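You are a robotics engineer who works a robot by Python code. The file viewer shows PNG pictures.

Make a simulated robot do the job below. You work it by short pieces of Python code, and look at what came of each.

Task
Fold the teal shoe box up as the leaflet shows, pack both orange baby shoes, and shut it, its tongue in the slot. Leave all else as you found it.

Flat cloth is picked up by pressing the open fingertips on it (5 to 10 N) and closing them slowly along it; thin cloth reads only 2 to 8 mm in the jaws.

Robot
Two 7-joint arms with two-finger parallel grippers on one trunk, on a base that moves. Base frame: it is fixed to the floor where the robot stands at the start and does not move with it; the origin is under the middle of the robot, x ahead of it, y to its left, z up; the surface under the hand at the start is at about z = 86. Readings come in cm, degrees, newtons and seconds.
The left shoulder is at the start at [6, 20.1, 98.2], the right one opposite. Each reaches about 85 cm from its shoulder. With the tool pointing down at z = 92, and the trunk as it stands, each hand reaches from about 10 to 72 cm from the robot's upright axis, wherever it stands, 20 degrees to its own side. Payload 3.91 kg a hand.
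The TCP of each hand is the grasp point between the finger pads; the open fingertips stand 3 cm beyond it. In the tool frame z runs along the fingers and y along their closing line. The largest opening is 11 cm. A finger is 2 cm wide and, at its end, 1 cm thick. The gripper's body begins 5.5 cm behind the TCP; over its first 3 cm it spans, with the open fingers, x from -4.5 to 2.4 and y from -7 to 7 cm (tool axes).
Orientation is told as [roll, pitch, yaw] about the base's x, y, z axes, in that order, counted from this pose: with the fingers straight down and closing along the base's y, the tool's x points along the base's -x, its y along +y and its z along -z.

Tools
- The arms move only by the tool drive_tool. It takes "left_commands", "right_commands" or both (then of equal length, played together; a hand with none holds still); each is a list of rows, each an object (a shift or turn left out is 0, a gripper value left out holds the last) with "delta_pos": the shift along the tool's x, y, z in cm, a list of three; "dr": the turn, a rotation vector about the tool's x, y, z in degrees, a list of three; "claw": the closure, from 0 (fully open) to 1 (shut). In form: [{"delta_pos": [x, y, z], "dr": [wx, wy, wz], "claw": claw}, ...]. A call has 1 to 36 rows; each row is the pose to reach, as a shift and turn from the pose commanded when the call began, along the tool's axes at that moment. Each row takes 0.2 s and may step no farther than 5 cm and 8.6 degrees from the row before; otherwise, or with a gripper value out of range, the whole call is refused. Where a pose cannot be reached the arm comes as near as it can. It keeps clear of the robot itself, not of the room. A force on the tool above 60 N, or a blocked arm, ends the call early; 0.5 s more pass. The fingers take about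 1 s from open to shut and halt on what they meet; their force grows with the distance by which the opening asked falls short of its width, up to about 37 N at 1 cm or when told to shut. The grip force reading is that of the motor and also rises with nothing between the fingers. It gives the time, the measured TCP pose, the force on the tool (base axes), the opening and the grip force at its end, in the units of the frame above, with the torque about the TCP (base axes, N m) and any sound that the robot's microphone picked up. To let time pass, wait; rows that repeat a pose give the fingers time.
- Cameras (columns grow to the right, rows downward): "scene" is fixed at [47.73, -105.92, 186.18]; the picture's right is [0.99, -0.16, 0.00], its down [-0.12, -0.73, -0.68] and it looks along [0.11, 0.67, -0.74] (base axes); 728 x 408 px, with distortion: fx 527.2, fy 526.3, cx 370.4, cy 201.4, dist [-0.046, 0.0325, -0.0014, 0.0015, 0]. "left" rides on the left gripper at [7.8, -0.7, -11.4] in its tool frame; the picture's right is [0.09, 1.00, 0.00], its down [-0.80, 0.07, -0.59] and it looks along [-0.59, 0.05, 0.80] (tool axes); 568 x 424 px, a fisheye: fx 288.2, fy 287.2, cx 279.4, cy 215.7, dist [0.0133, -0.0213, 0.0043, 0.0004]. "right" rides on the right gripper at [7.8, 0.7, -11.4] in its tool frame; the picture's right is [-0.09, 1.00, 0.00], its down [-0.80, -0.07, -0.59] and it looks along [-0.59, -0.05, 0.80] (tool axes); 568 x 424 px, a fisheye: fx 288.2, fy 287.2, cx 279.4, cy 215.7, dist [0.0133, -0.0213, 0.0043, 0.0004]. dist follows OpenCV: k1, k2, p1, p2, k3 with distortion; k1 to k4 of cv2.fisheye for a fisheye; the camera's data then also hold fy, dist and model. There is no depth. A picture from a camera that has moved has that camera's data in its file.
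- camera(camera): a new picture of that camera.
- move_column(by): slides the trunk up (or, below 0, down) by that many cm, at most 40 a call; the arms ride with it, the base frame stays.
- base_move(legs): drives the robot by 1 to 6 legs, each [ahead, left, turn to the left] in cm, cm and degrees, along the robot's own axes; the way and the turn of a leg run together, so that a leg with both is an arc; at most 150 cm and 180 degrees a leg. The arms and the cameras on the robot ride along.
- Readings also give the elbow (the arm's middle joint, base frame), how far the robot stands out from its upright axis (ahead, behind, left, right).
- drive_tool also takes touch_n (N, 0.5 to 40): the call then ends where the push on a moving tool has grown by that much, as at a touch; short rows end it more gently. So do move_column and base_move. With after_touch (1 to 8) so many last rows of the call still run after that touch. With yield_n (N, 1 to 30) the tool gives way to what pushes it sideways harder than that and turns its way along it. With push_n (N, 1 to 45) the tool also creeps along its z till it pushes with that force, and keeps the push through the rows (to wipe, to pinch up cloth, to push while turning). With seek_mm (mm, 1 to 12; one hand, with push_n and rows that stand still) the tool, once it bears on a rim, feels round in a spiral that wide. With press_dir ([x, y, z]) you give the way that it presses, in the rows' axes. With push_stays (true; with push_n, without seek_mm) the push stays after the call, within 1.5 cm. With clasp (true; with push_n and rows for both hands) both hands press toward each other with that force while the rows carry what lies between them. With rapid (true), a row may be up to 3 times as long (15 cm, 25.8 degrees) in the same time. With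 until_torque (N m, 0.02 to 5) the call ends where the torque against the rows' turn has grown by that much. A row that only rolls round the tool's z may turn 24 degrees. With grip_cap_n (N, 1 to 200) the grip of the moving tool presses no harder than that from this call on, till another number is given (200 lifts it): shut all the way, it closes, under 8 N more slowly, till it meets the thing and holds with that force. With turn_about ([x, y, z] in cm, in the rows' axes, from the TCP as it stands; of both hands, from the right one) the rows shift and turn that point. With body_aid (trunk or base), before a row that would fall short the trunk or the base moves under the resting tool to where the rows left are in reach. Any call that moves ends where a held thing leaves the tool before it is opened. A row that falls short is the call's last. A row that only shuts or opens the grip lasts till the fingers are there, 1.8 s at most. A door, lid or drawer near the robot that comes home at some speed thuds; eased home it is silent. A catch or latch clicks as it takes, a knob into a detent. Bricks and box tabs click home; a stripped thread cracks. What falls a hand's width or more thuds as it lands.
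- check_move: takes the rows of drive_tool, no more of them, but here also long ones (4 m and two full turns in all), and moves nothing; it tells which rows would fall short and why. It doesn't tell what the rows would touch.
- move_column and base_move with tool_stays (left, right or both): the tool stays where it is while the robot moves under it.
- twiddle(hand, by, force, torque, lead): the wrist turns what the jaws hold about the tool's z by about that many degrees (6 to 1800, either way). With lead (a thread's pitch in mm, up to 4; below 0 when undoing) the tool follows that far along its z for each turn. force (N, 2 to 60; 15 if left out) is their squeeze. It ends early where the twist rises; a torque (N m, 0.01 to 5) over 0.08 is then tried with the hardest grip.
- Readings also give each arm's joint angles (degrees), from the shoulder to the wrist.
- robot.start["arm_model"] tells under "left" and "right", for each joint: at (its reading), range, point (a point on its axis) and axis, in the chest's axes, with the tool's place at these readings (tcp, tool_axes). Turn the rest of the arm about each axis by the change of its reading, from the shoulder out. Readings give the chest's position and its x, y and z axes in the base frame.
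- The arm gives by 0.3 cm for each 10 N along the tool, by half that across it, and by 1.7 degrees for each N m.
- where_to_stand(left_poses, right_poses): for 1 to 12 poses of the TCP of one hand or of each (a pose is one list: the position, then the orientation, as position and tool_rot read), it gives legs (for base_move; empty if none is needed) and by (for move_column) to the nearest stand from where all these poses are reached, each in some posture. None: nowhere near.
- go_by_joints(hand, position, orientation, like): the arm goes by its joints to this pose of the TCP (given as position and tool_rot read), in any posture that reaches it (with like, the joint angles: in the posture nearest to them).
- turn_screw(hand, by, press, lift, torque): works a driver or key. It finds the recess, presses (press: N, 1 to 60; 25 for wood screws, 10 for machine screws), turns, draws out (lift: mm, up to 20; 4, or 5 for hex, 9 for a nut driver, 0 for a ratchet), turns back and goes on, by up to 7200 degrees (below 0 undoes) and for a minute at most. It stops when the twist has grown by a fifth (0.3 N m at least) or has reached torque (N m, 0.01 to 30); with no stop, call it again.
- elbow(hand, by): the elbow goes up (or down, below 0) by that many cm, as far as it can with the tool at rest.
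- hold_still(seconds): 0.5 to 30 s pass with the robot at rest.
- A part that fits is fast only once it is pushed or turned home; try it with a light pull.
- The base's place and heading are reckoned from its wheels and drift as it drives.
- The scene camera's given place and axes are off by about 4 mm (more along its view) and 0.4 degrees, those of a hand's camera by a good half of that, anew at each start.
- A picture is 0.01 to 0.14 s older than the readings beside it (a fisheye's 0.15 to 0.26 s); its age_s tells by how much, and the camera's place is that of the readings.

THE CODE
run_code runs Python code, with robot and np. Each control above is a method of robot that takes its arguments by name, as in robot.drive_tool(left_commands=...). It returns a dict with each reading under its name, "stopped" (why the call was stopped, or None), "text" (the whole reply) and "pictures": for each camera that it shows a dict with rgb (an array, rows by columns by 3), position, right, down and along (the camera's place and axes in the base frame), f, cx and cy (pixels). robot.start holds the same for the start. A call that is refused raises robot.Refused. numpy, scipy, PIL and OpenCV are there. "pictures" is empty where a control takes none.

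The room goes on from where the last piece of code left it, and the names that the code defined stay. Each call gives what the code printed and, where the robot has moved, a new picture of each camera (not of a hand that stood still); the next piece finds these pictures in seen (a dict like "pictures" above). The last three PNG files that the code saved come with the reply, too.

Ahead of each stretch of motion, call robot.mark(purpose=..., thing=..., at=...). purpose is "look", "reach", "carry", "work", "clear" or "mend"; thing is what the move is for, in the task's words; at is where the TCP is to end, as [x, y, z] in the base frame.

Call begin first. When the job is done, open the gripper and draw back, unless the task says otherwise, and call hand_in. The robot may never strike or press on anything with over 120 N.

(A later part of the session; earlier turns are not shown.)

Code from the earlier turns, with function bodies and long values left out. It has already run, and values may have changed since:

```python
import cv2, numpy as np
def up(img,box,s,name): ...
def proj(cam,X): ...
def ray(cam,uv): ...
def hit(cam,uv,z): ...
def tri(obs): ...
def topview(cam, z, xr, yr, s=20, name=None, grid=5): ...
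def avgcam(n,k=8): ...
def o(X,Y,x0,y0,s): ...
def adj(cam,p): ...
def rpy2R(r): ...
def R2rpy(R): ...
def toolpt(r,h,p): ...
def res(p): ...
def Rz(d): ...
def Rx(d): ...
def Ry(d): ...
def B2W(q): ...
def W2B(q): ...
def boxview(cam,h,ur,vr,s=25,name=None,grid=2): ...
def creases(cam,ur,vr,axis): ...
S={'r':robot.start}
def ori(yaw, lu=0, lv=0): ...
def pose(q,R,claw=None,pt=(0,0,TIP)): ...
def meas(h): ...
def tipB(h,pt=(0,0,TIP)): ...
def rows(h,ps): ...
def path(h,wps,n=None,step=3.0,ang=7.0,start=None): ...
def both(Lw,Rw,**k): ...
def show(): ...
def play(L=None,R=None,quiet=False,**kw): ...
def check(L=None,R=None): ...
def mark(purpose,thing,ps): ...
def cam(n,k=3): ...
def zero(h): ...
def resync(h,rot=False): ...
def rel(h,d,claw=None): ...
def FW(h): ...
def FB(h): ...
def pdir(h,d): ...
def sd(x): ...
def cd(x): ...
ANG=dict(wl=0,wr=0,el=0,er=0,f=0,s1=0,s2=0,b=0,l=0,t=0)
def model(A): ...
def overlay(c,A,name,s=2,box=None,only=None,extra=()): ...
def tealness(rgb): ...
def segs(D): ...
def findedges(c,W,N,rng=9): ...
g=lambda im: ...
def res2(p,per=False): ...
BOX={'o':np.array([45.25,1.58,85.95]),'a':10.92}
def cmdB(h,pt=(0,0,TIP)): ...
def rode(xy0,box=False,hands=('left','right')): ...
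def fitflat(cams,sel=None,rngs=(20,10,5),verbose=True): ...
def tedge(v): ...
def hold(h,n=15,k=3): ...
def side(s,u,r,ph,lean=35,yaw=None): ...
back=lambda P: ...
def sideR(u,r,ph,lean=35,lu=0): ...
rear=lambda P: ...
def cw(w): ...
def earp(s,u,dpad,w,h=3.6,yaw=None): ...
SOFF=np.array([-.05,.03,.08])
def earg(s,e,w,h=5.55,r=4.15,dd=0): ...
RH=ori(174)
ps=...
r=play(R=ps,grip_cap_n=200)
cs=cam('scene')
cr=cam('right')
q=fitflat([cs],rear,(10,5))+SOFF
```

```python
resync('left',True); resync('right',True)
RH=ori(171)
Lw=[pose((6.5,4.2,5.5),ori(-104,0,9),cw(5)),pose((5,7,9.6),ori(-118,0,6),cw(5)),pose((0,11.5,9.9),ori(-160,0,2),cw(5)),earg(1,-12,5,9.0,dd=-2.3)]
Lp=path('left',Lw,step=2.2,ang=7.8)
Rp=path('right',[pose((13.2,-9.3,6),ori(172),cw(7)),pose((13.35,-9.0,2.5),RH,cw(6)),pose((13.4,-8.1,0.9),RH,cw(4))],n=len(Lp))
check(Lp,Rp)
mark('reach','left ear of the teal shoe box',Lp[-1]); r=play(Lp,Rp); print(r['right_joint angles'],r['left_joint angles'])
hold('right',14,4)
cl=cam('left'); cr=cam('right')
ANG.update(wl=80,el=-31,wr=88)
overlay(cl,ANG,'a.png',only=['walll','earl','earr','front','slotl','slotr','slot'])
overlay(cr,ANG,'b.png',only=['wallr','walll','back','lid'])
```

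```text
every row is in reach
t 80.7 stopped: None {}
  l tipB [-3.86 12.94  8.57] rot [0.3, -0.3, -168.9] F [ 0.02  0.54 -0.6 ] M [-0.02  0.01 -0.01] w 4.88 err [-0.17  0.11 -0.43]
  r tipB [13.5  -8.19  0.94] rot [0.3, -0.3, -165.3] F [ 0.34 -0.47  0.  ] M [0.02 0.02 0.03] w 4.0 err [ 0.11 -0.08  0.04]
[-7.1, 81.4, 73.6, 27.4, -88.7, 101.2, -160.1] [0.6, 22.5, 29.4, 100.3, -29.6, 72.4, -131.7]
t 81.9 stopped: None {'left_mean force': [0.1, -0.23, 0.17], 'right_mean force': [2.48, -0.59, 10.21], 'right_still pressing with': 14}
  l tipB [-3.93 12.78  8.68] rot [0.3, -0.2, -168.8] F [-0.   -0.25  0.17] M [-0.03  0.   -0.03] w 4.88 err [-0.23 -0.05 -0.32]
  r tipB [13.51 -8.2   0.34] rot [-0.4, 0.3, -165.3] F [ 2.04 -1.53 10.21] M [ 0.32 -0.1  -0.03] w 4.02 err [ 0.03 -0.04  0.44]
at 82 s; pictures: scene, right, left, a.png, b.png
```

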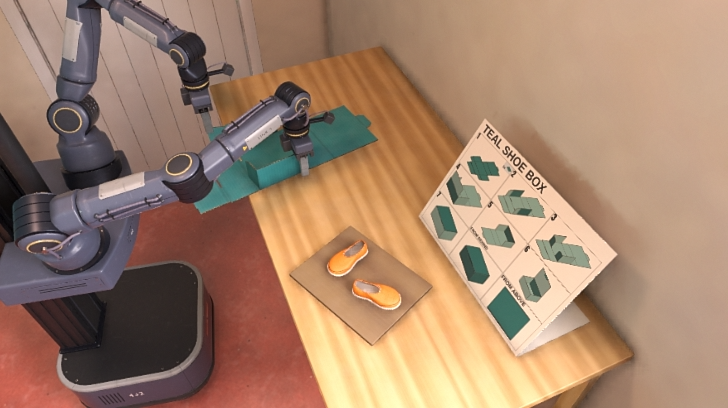

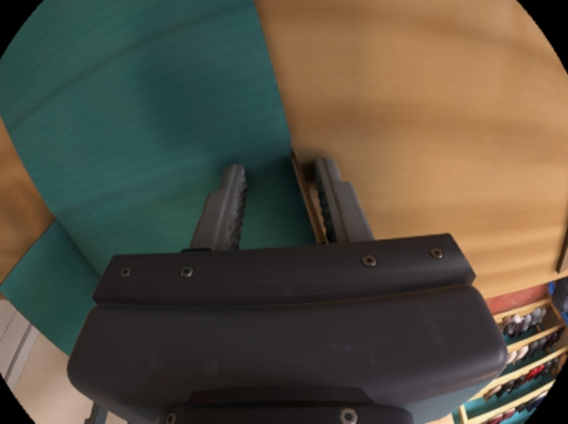

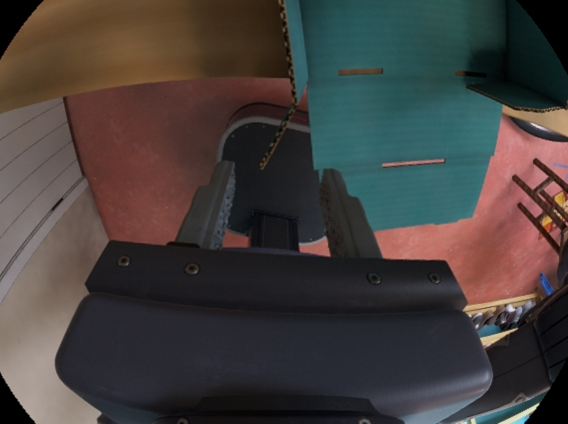

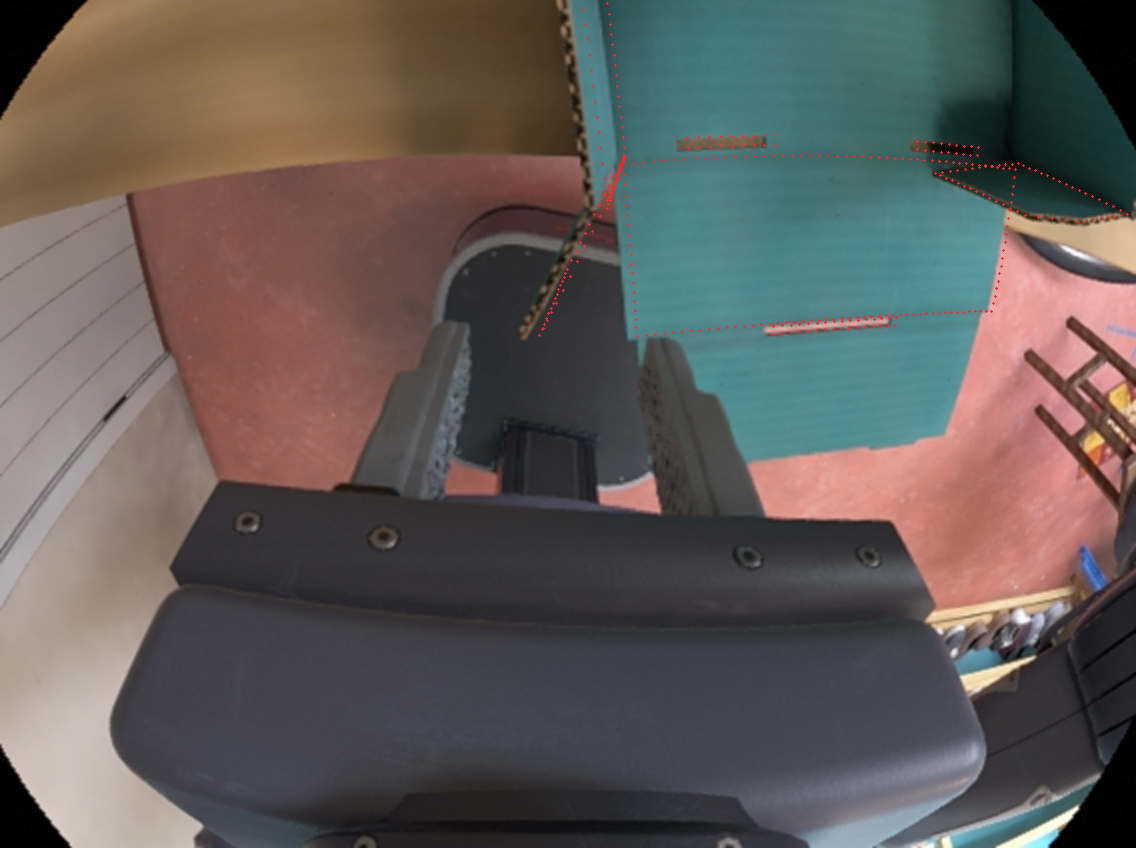

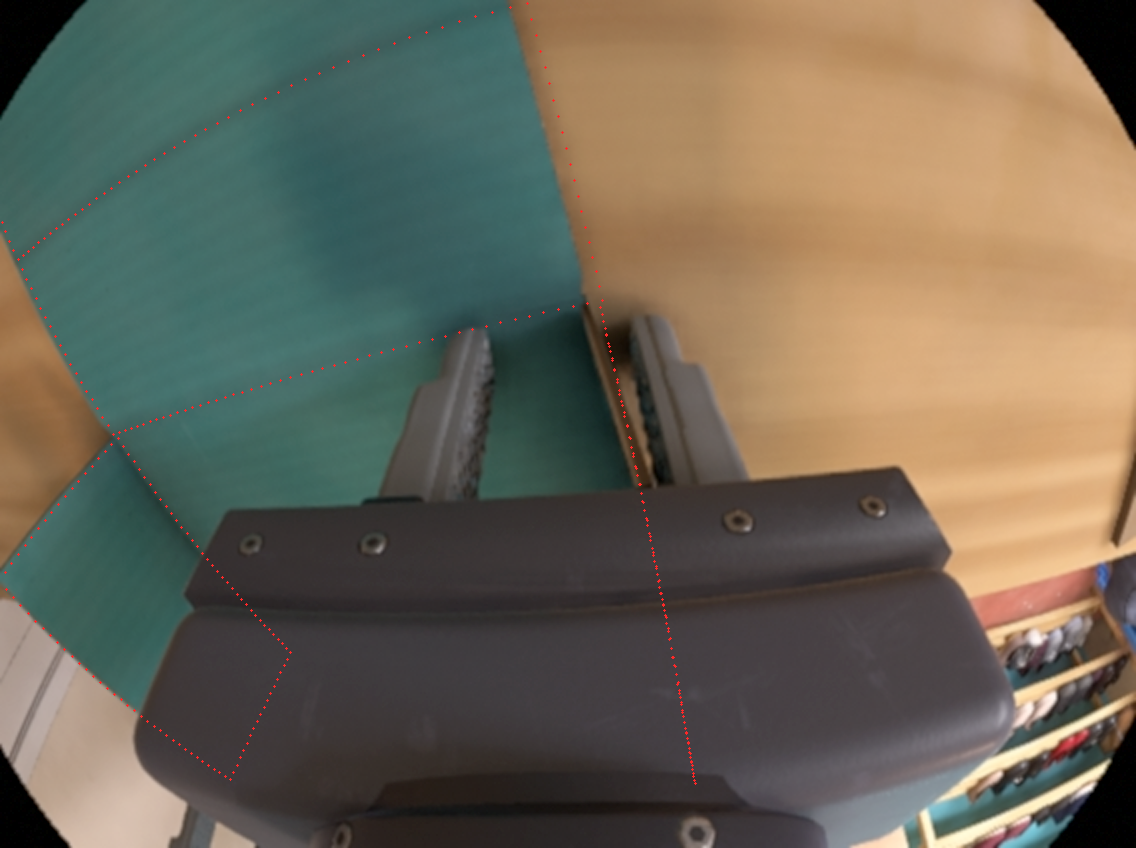

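```python
print(W2B(S['r']['right_elbow']))
resync('left',True)
ps=path('left',[earg(1,-16,4,7,dd=-2.1),earg(1,-16,2.5,5.55,dd=-1.7)],step=1.2)+[earg(1,-13,1.6,dd=-1.1),earg(1,-9,1.2,dd=-.5),earg(1,-5,1.0,dd=-.1),earg(1,-5,0,dd=-.1),earg(1,-5,0,dd=-.1)]
mark('reach','left ear of the teal shoe box',ps[-1]); r=play(L=ps,grip_cap_n=22); print(r['left_grip_force'])
ps=[earg(1,e,0,dd=-.1) for e in range(2,91,8)]
mark('work','fold the left ear of the teal shoe box in',earg(1,160,0)); r=play(L=ps)
overlay(cam('left',1),{**ANG,'wl':90,'el':90},'a.png',only=['walll','earl','front','back','slotl','slot'])
if np.linalg.norm(FW('left'))<9 and r['left_grip_width']<.5:
    ps=[earg(1,e,0,dd=-.1) for e in (98,106,114,122,130,138,146,153,158,161,161,161)]
    r=play(L=ps)
    overlay(cam('left'),{**ANG,'wl':90,'el':160},'b.png',only=['walll','earl','earr','wallr','front','slotl','slot'])
```

```text
[-16.99 -14.54  18.28]
t 85.0 stopped: None {'left_mean force': [-1.83, 1.77, -0.03], 'right_mean force': [0.72, -1.3, 13.69], 'right_still pressing with': 14}
  l tipB [-3.75 10.28  5.5 ] rot [-0.3, -0.1, -161.2] F [-0.97  2.35 -0.03] M [0.18 0.04 0.07] w 0.18 err [ 0.01  0.13 -0.05]
  r tipB [13.5  -8.2   0.35] rot [-0.4, 0.2, -165.7] F [ 0.14 -1.48 13.69] M [ 0.29 -0.09  0.05] w 4.02 err [ 0.02 -0.04  0.45]
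22.8
t 87.7 stopped: None {'right_still pressing with': 14}
  l tipB [0.26 5.92 5.45] rot [-0.3, 1.0, -66.1] F [-3.84  3.96  0.2 ] M [0.35 0.22 0.08] w 0.18 err [-0.1   0.23 -0.1 ]
  r tipB [13.48 -8.21  0.34] rot [-0.4, 0.1, -165.9] F [ 1.52 -2.52 15.  ] M [ 0.31 -0.02 -0.02] w 4.02 err [ 0.   -0.05  0.44]
t 90.5 stopped: None {'left_mean force': [-5.72, 0.7, 0.29], 'right_mean force': [3.55, -0.69, 13.0], 'right_still pressing with': 14}
  l tipB [4.04 8.57 5.51] rot [0.4, 0.6, 3.9] F [-4.97  2.93  0.29] M [ 0.21  0.11 -0.45] w 0.19 err [-0.24  0.11 -0.04]
  r tipB [13.52 -8.2   0.34] rot [-0.6, 0.3, -166.1] F [ 2.98 -2.05 13.  ] M [ 0.28 -0.07 -0.1 ] w 4.02 err [ 0.04 -0.04  0.44]
at 91 s; pictures: scene, left, a.png, b.png
```

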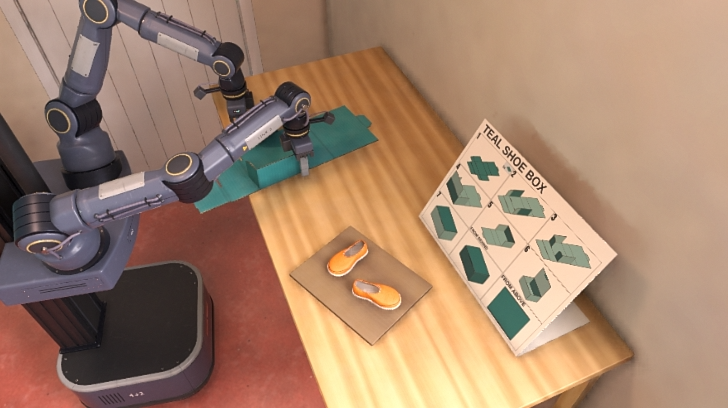

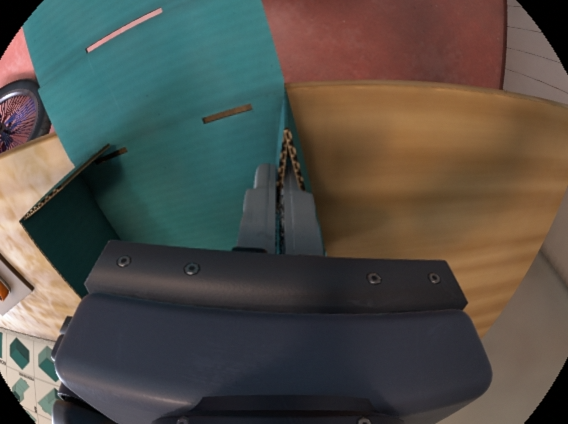

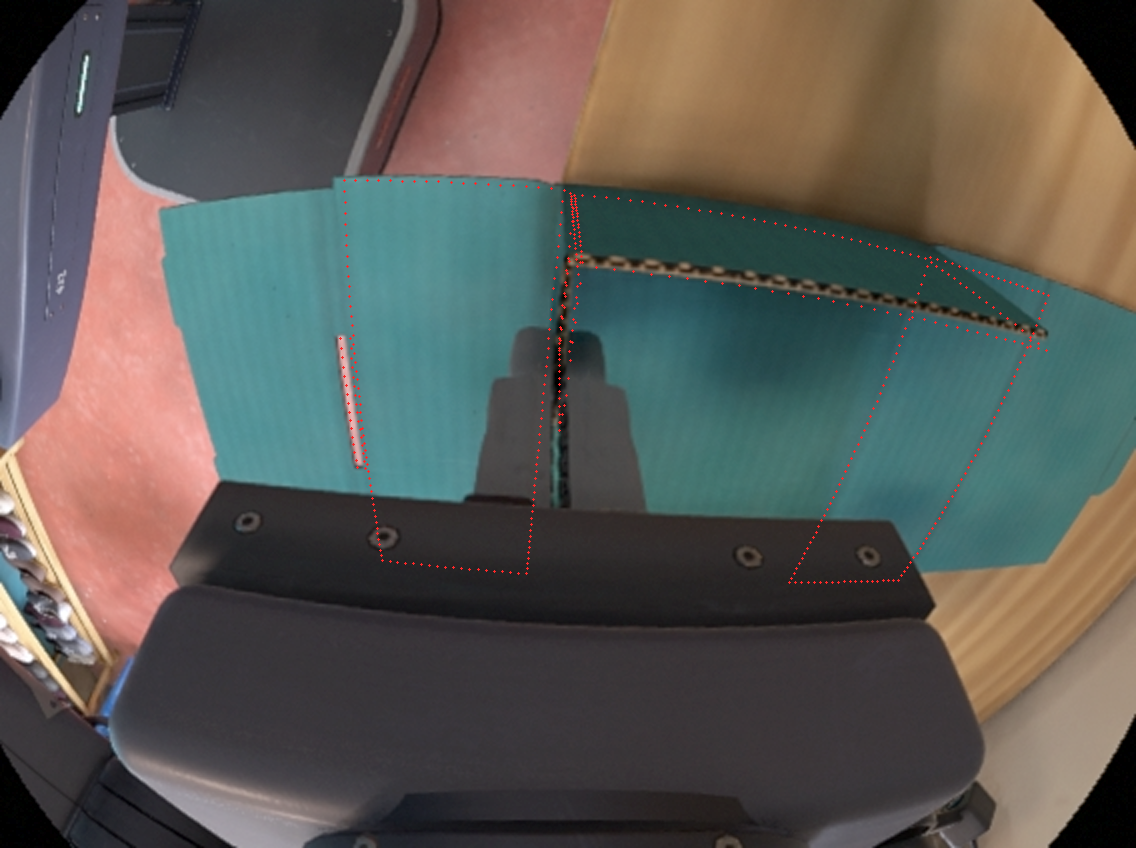

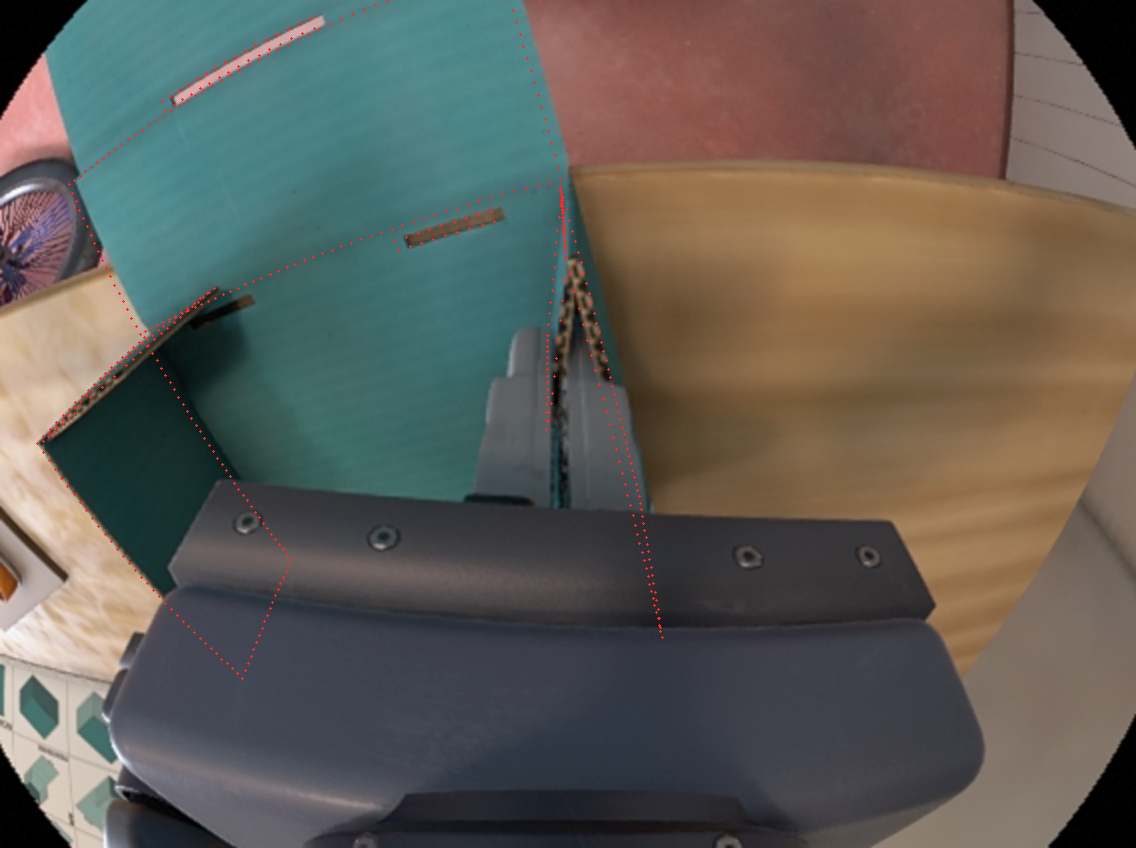

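```python
ps=[earg(1,e,0,dd=-.15) for e in (155,147,139,131,123,115,107,99,91,85)]
r=play(L=ps,quiet=True)
CY=(0,1,3); VF=6.0
def fr(u,h,lu,w=0,v=None): return pose((u,VF if v is None else v,h),ori(-90,lu,6),cw(w),(0,1+w/2,3))
def frp(r_,ph,lu): return fr(-r_*cd(ph),0.2+r_*sd(ph),lu)
a0=[earg(1,85,3),earg(1,85,3,6.4),earg(1,85,3,8.0),earg(1,85,3,9.5)]
ps=a0+path('left',[fr(-3,10,-5,1.5),fr(-12,7,-22),fr(-17.2,2.0,-35),fr(-17.2,-0.5,-35),fr(-15.8,-1.1,-35)],start=a0[-1],step=2.0)
lift=[frp(*a) for a in [(15.55,0,-35),(15.35,7,-35),(15.1,15,-35),(14.8,24,-35),(14.5,33,-35),(14.15,42,-35),(13.8,51,-34),(13.5,60,-31),(13.3,69,-27)]]
check(ps+lift)
```

```text
t 92.9 stopped: None {'right_still pressing with': 14}
every row is in reach
at 93 s; pictures: scene, left
```

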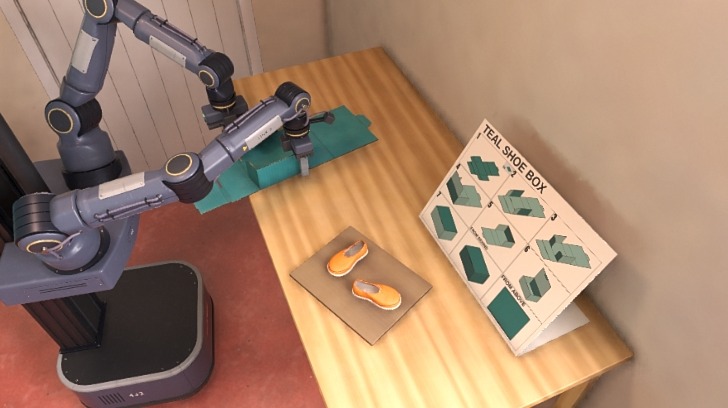

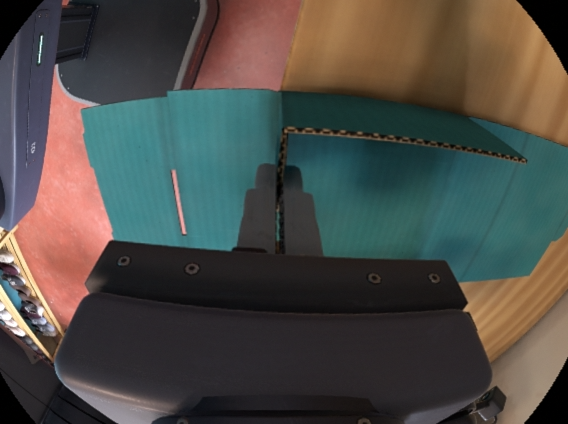

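```python
ps=a0+path('left',[fr(-3,10,-5,1.5),fr(-12,7,-22),fr(-17.2,1.5,-35)],start=a0[-1],step=2.2)
mark('reach','front wall of the teal shoe box',ps[-1]); r=play(L=ps,grip_cap_n=200); print(r['left_joint angles'])
cs=cam('scene'); cl=cam('left')
q=fitflat([cs],rear,(10,5))+SOFF; BOX['o'][:2]=q[:2]; BOX['a']=q[2]
fitflat([cl],lambda P:P[:,0]<-5.5,(8,5))
ANG.update(wl=78,el=80,wr=86,er=80)
overlay(cl,ANG,'a.png',only=['walll','earl','front','inner','slot'])
overlay(cs,ANG,'b.png',5,(160,80,400,240),only=['lid','wallr'])
```

```text
t 96.2 stopped: None {'right_still pressing with': 14}
  l tipB [-17.92   5.9    0.96] rot [35.4, -5.5, -68.1] F [0.35 0.06 0.1 ] M [ 0.01 -0.01  0.06] w 0.0 err [ 0.09 -0.08  0.02]
  r tipB [13.5  -8.22  0.34] rot [-0.5, 0.4, -165.8] F [ 1.69 -2.37 13.8 ] M [ 0.27 -0.12 -0.04] w 3.99 err [ 0.01 -0.06  0.44]
[-59.1, 30.4, 5.9, 132.3, -67.7, 51.2, 48.8]
[29.45  3.35 24.24] [25] 0.09
[29.28  3.58 24.59] [2] 0.0
at 96 s; pictures: scene, left, a.png, b.png
```

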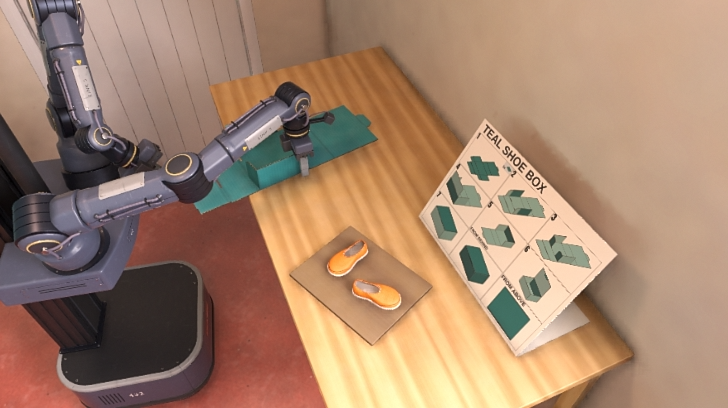

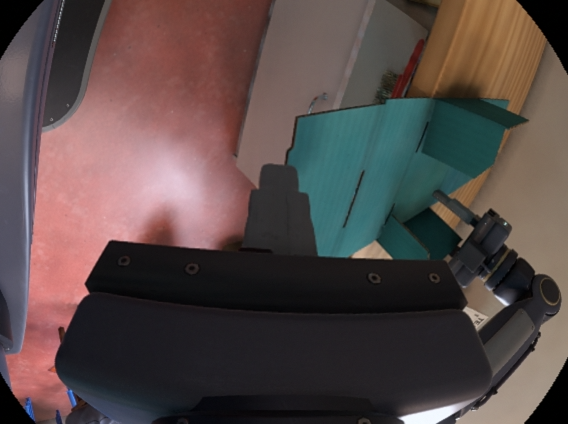

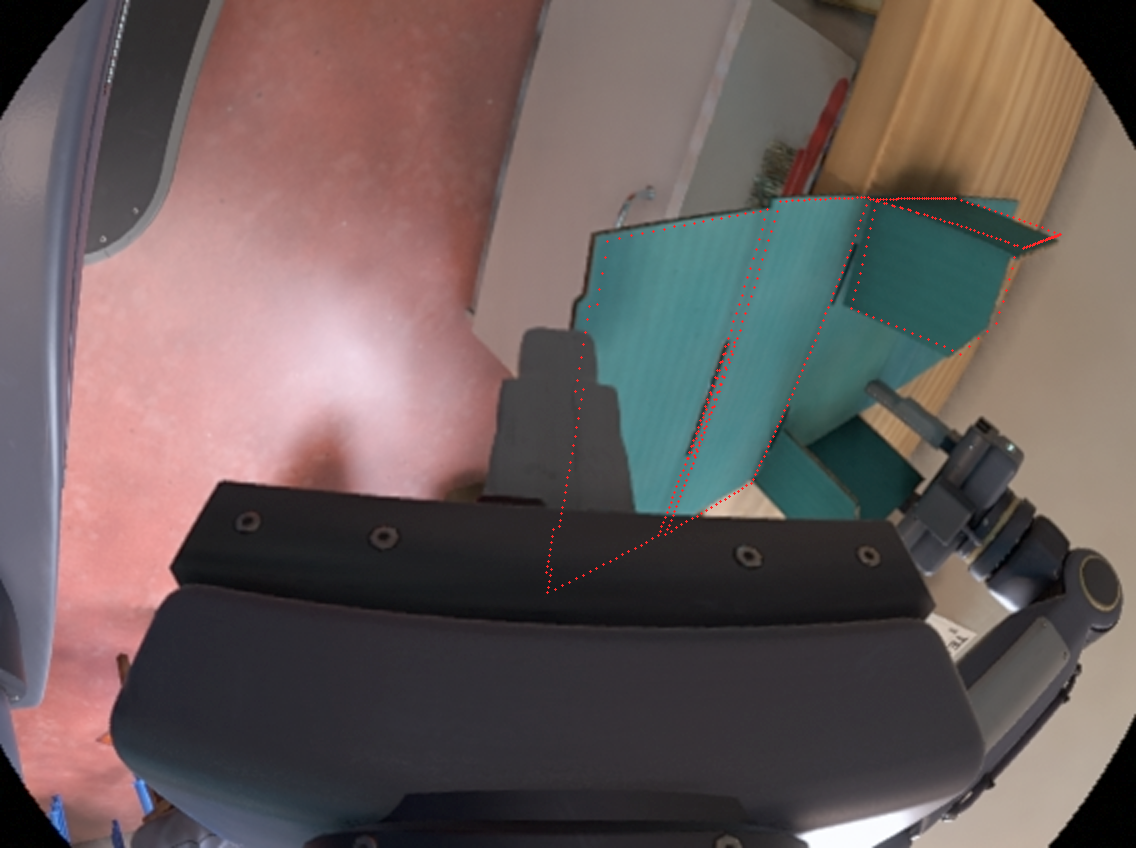

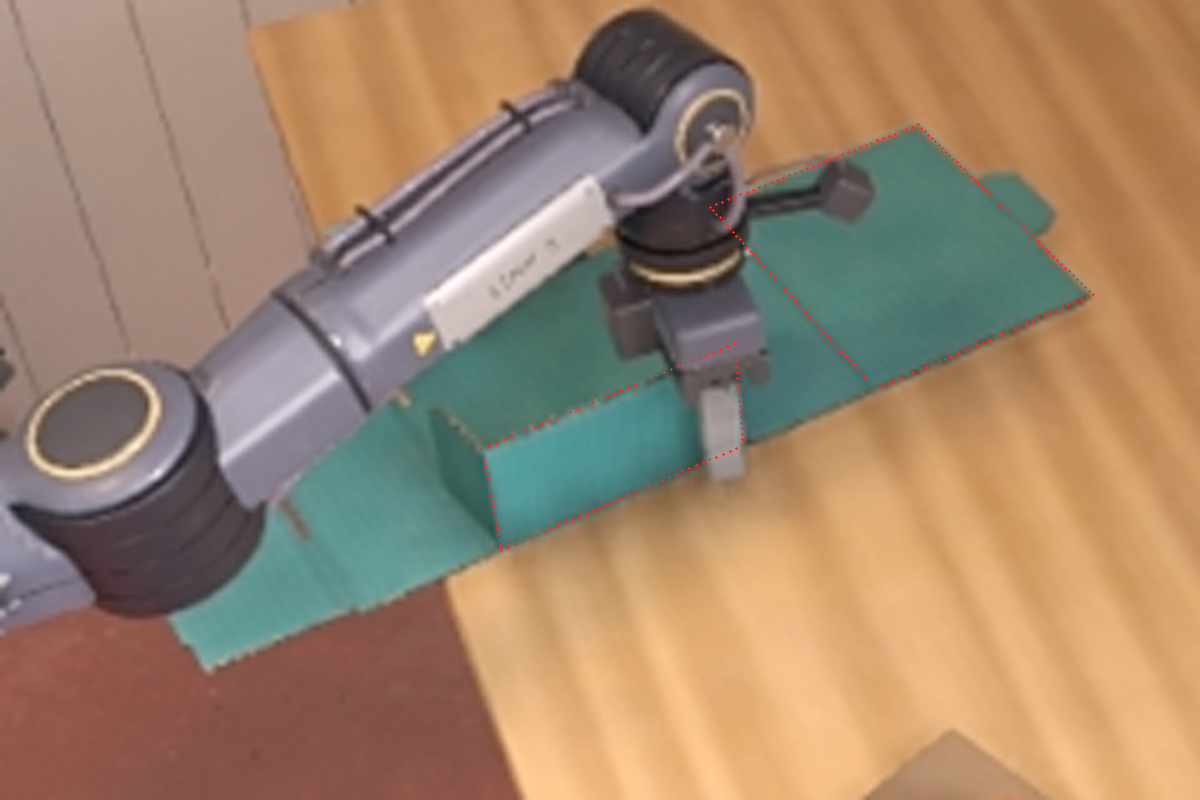

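```python
hold('right',28,2)
ps=path('left',[fr(-17.4,0.2,-35),fr(-17.2,-1.2,-35),fr(-15.8,-1.7,-35)],step=1.1)
lift=[frp(*a) for a in [(15.55,-2,-35),(15.35,6,-35),(15.1,15,-35),(14.8,24,-35),(14.5,33,-35),(14.15,42,-35),(13.8,51,-34),(13.5,60,-31),(13.3,69,-27)]]
mark('work','fold the front wall of the teal shoe box up',lift[-1]); r=play(L=ps+lift)
cs=cam('scene'); cl=cam('left')
fitflat([cs],rear,(10,5))
ANG.update(f=60,s1=14,s2=14)
overlay(cl,ANG,'a.png',only=['walll','earl','front','inner','slot'])
overlay(cs,ANG,'b.png',5,(160,80,400,240),only=['lid','wallr','front','inner'])
```

```text
t 96.9 stopped: None {'left_mean force': [-0.11, -0.06, -0.14], 'right_mean force': [1.28, -2.2, 21.69], 'right_still pressing with': 28}
  l tipB [-17.86   5.81   0.99] rot [35.3, -5.6, -68.2] F [-0.12 -0.01 -0.14] M [0.01 0.03 0.01] w 0.0 err [ 0.06 -0.08  0.06]
  r tipB [13.38 -8.74  0.3 ] rot [-0.9, 0.3, -165.9] F [ 0.26 -2.53 21.69] M [ 0.54 -0.09 -0.01] w 4.01 err [ 0.   -0.04  0.82]
t 100.1 stopped: None {'right_still pressing with': 28}
  l tipB [-5.62  6.12 12.28] rot [27.3, -6.0, -66.8] F [-1.08  0.27  0.4 ] M [0.04 0.05 0.01] w 0.0 err [0.03 0.15 0.11]
  r tipB [13.38 -8.73  0.3 ] rot [-1.1, 0.3, -165.9] F [ 0.51 -2.75 27.2 ] M [ 0.59 -0.09 -0.08] w 4.01 err [ 0.   -0.04  0.82]
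[29.46  3.35 24.22] [25] 0.07
at 100 s; pictures: scene, left, a.png, b.png
```

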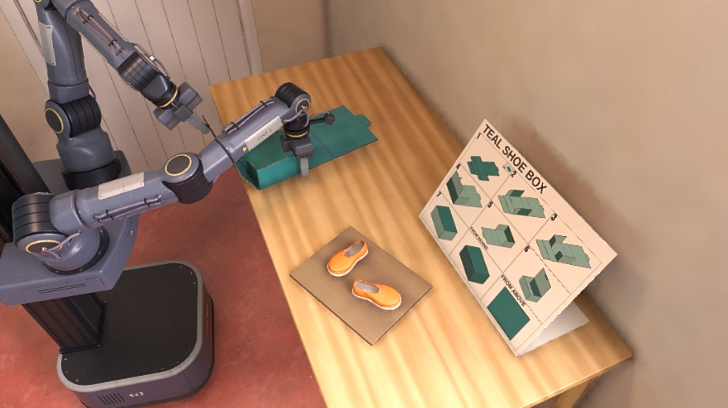

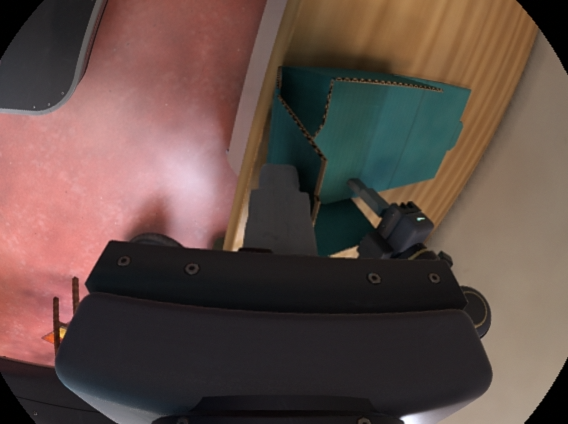

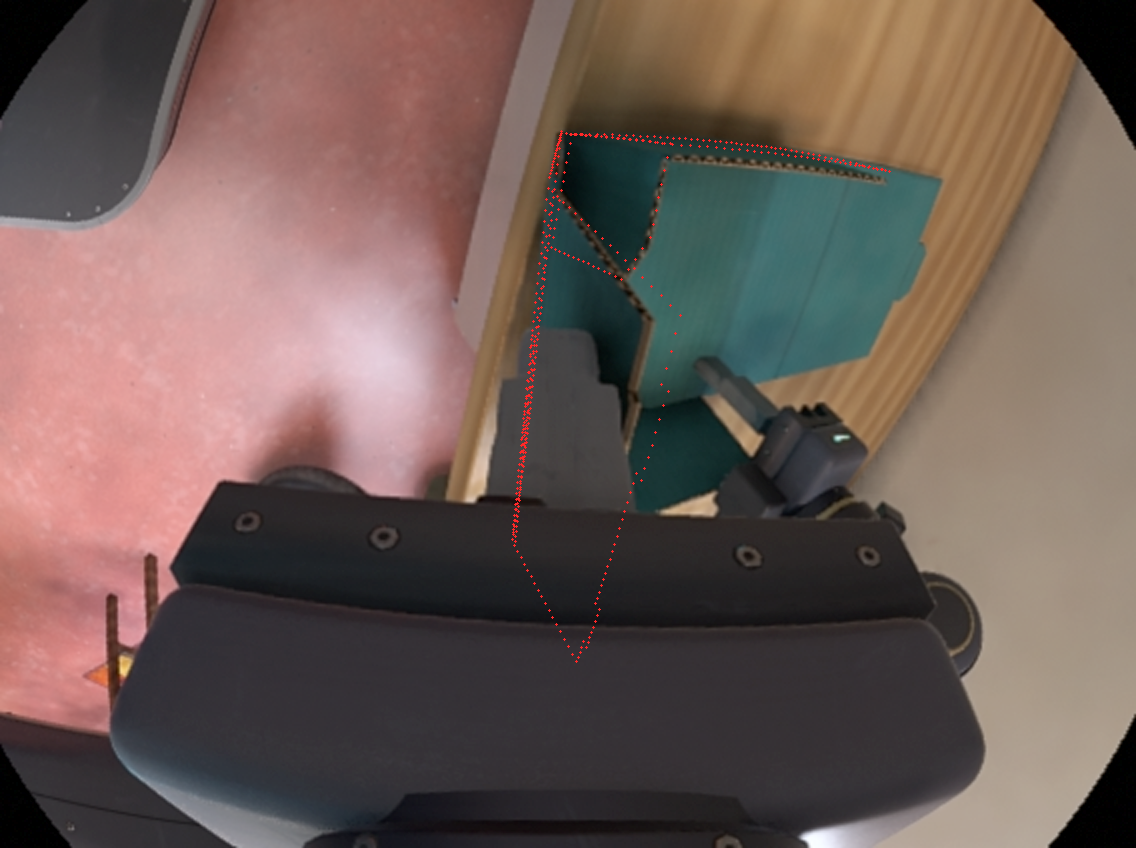

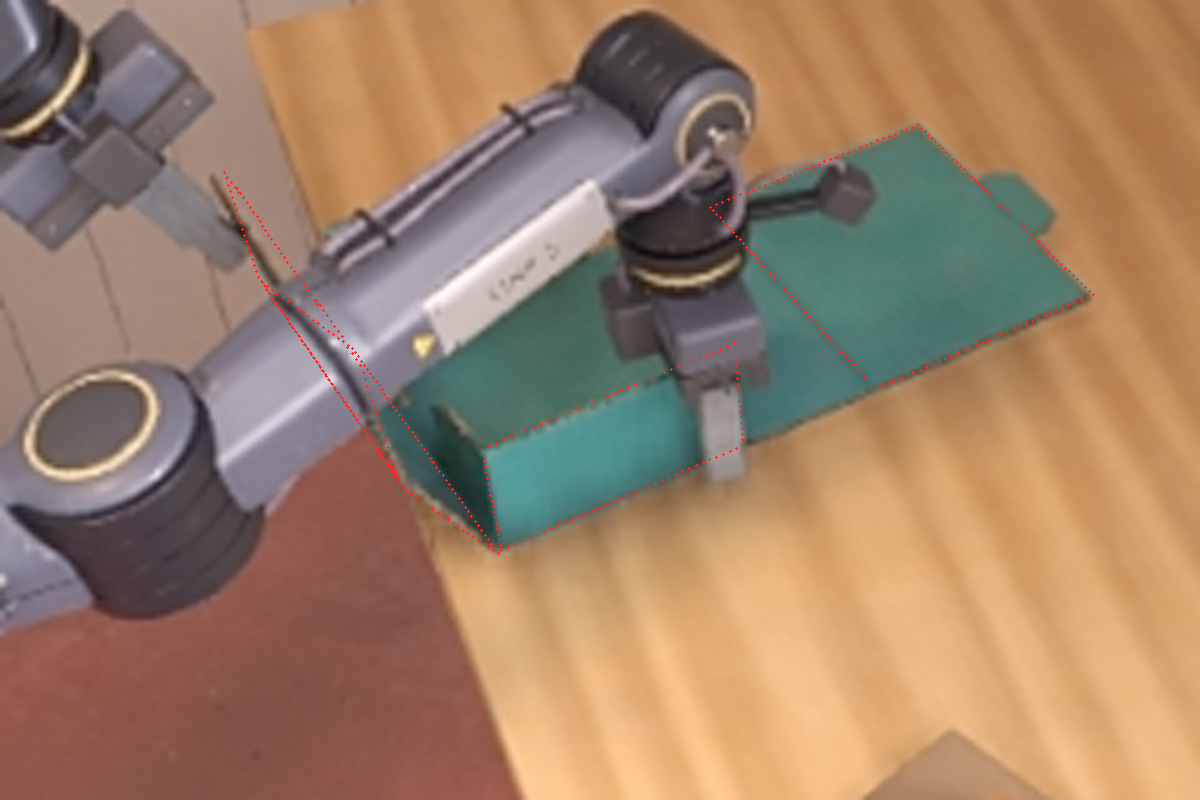

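```python
ps=[fr(*a) for a in [(-3.3,13.05,-25),(-1.7,13.4,-23),(0,13.55,-20),(1.6,13.5,-17),(3.0,13.15,-14),(4.1,12.55,-11),(4.9,11.8,-9),(4.9,11.8,-9),(4.9,11.8,-9)]]
mark('work','fold the front wall of the teal shoe box up',ps[-1]); r=play(L=ps)
cs=cam('scene'); cl=cam('left')
fitflat([cs],rear,(10,5))
ANG.update(f=90,s1=27,s2=27,wl=80,el=90,er=90)
overlay(cl,ANG,'a.png',4,(130,30,450,270),only=['walll','front','inner'])
overlay(cs,ANG,'b.png',8,(190,90,340,210),only=[])
```

```text
t 101.9 stopped: None {'left_mean force': [-3.45, -0.34, 0.83], 'right_mean force': [2.25, -1.95, 28.73], 'right_still pressing with': 28}
  l tipB [ 3.9   5.99 11.67] rot [8.9, -5.8, -66.0] F [-3.28  1.11  0.83] M [0.03 0.06 0.06] w 0.0 err [-0.01 -0.01  0.03]
  r tipB [13.42 -8.69  0.29] rot [-1.3, 0.4, -166.2] F [ 1.25 -2.7  28.73] M [ 0.62 -0.08 -0.21] w 4.01 err [ 0.04 -0.01  0.81]
[29.53  3.69 23.36] [25] 0.12
at 102 s; pictures: scene, left, a.png, b.png
```

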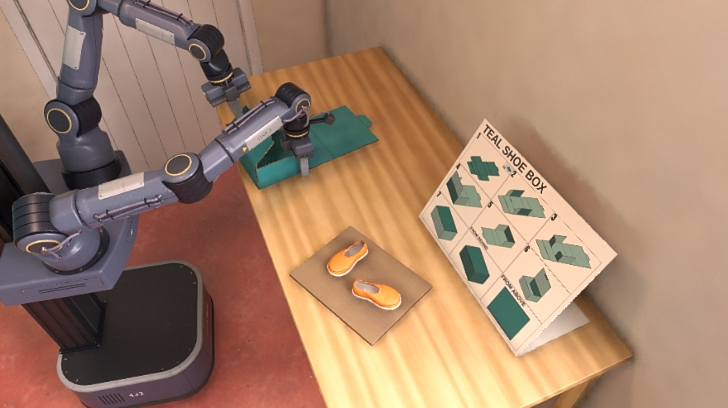

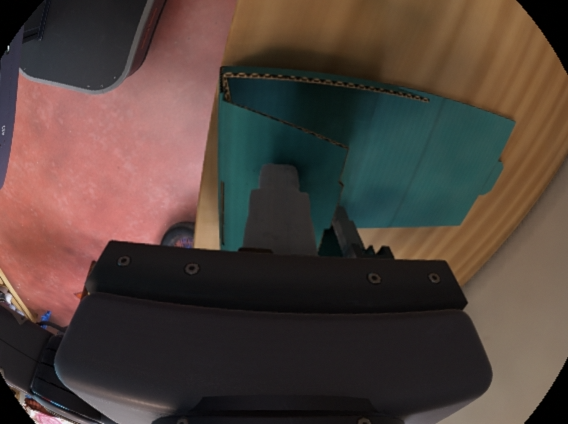

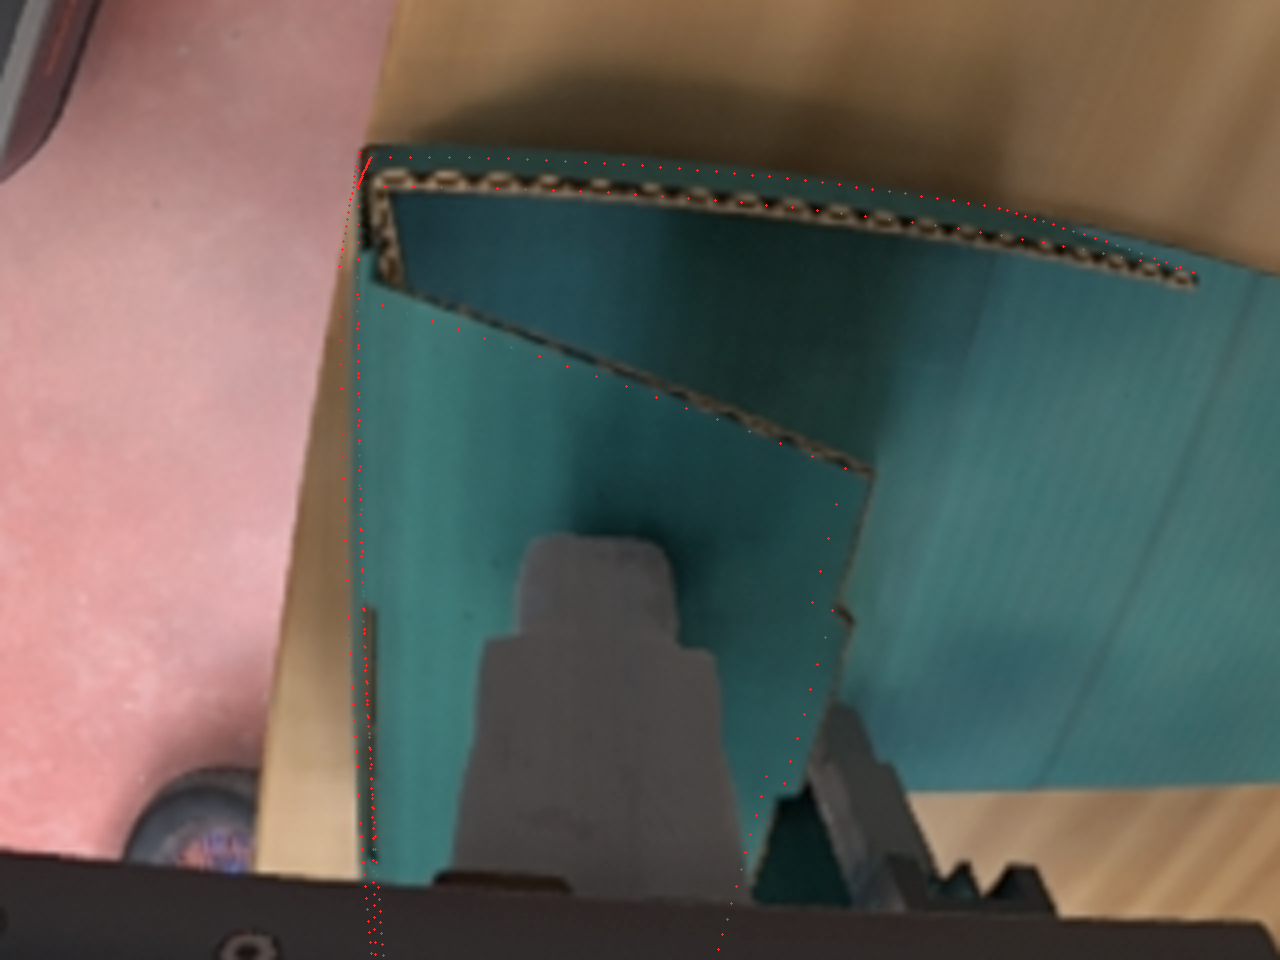

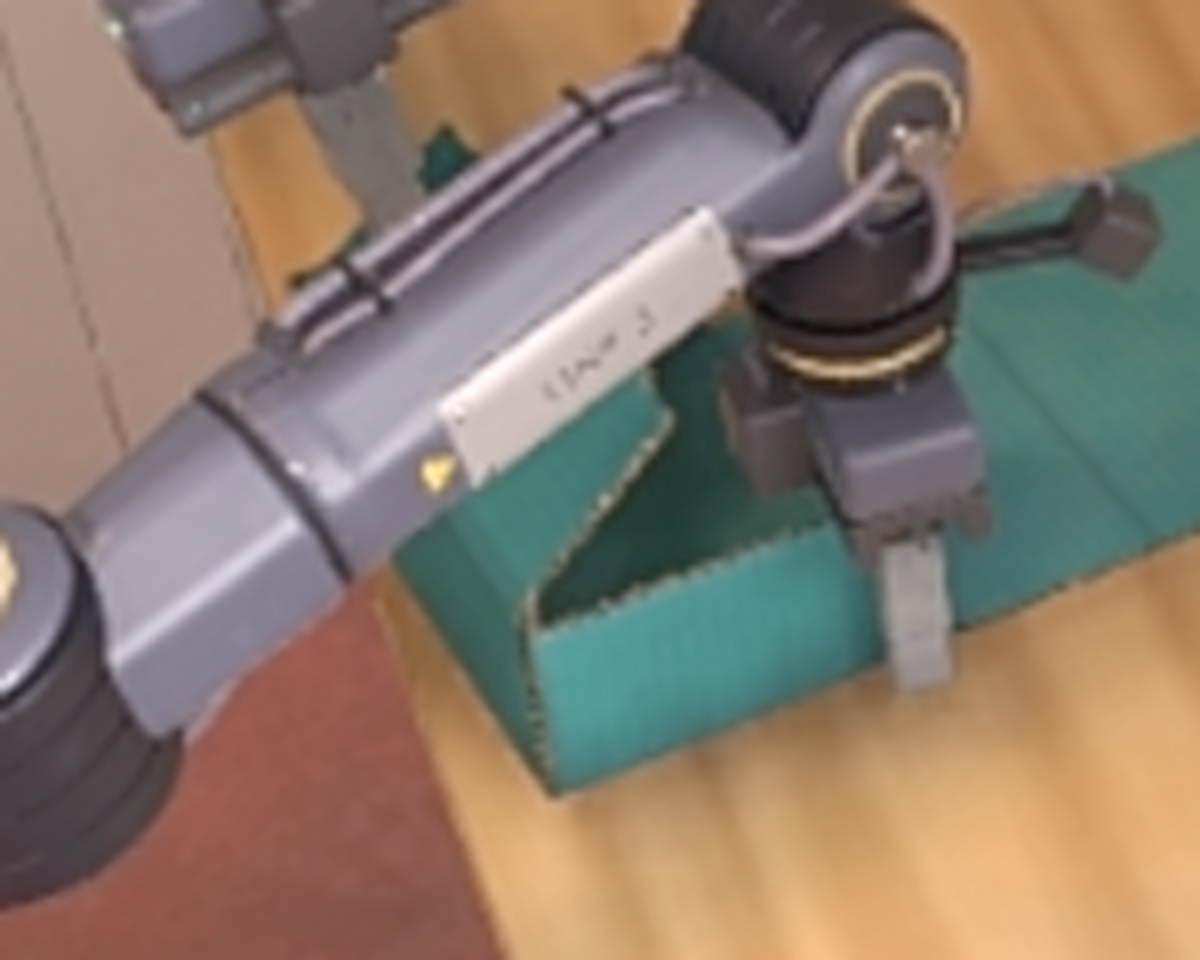

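```python
q=fitflat([cs],rear,(10,5))+SOFF; BOX['o'][:2]=q[:2]; BOX['a']=q[2]
print(tipB('left',CY))
def strad(ur,h,w,lu=0,wc=None,v=5.9):  # ur: pad-side corner of the rear finger
    return pose((ur,v,h),ori(-90,lu,5),cw(w if wc is None else wc),(0,w/2,3))
T=[(4.15,11.25,0,-6),(4.5,10.8,0.8,-3),(4.8,10.4,1.8,0),(5.05,10.15,2.9,0),(5.3,9.95,4.0,0),(5.5,9.8,5.1,0),(5.7,9.65,6.2,0),(5.85,9.55,7.1,0),(6.0,9.4,7.4,0),(6.1,9.1,7.4,0),(6.25,8.5,7.4,0),(6.3,7.7,7.2,0),(6.15,6.8,6.6,0),(5.85,6.0,6.1,0),(5.85,6.0,6.1,0),(5.85,6.0,6.1,0)]
ps=[strad(*t,wc=T[min(i+1,len(T)-1)][2]) for i,t in enumerate(T)]
mark('work','roll the front wall of the teal shoe box over the ears',ps[-1]); r=play(L=ps)
cs=cam('scene'); cl=cam('left')
fitflat([cs],rear,(10,5))
ANG.update(f=90,s1=55,s2=60,wl=81)
overlay(cl,ANG,'a.png',4,(130,30,450,270),only=['walll','front','inner'])
overlay(cs,ANG,'b.png',8,(190,90,340,210),only=[])
```

```text
[29.53  3.69 23.36] [25] 0.12
[ 4.59  5.79 11.83]
t 105.3 stopped: None {'left_mean force': [-2.03, 2.69, 43.13], 'right_mean force': [6.36, -0.8, 27.82], 'right_still pressing with': 28}
  l tipB [2.81 6.   7.89] rot [-1.3, -5.2, -66.6] F [-0.79  3.28 43.13] M [ 0.34  1.13 -0.15] w 6.22 err [0.08 0.11 1.89]
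  r tipB [13.36 -8.76  0.3 ] rot [-1.1, 0.7, -166.1] F [ 5.52 -3.26 27.82] M [ 0.57 -0.13 -0.11] w 4.01 err [0.03 0.01 0.82]
[29.54  3.72 23.31] [25] 0.13
at 105 s; pictures: scene, left, a.png, b.png
```

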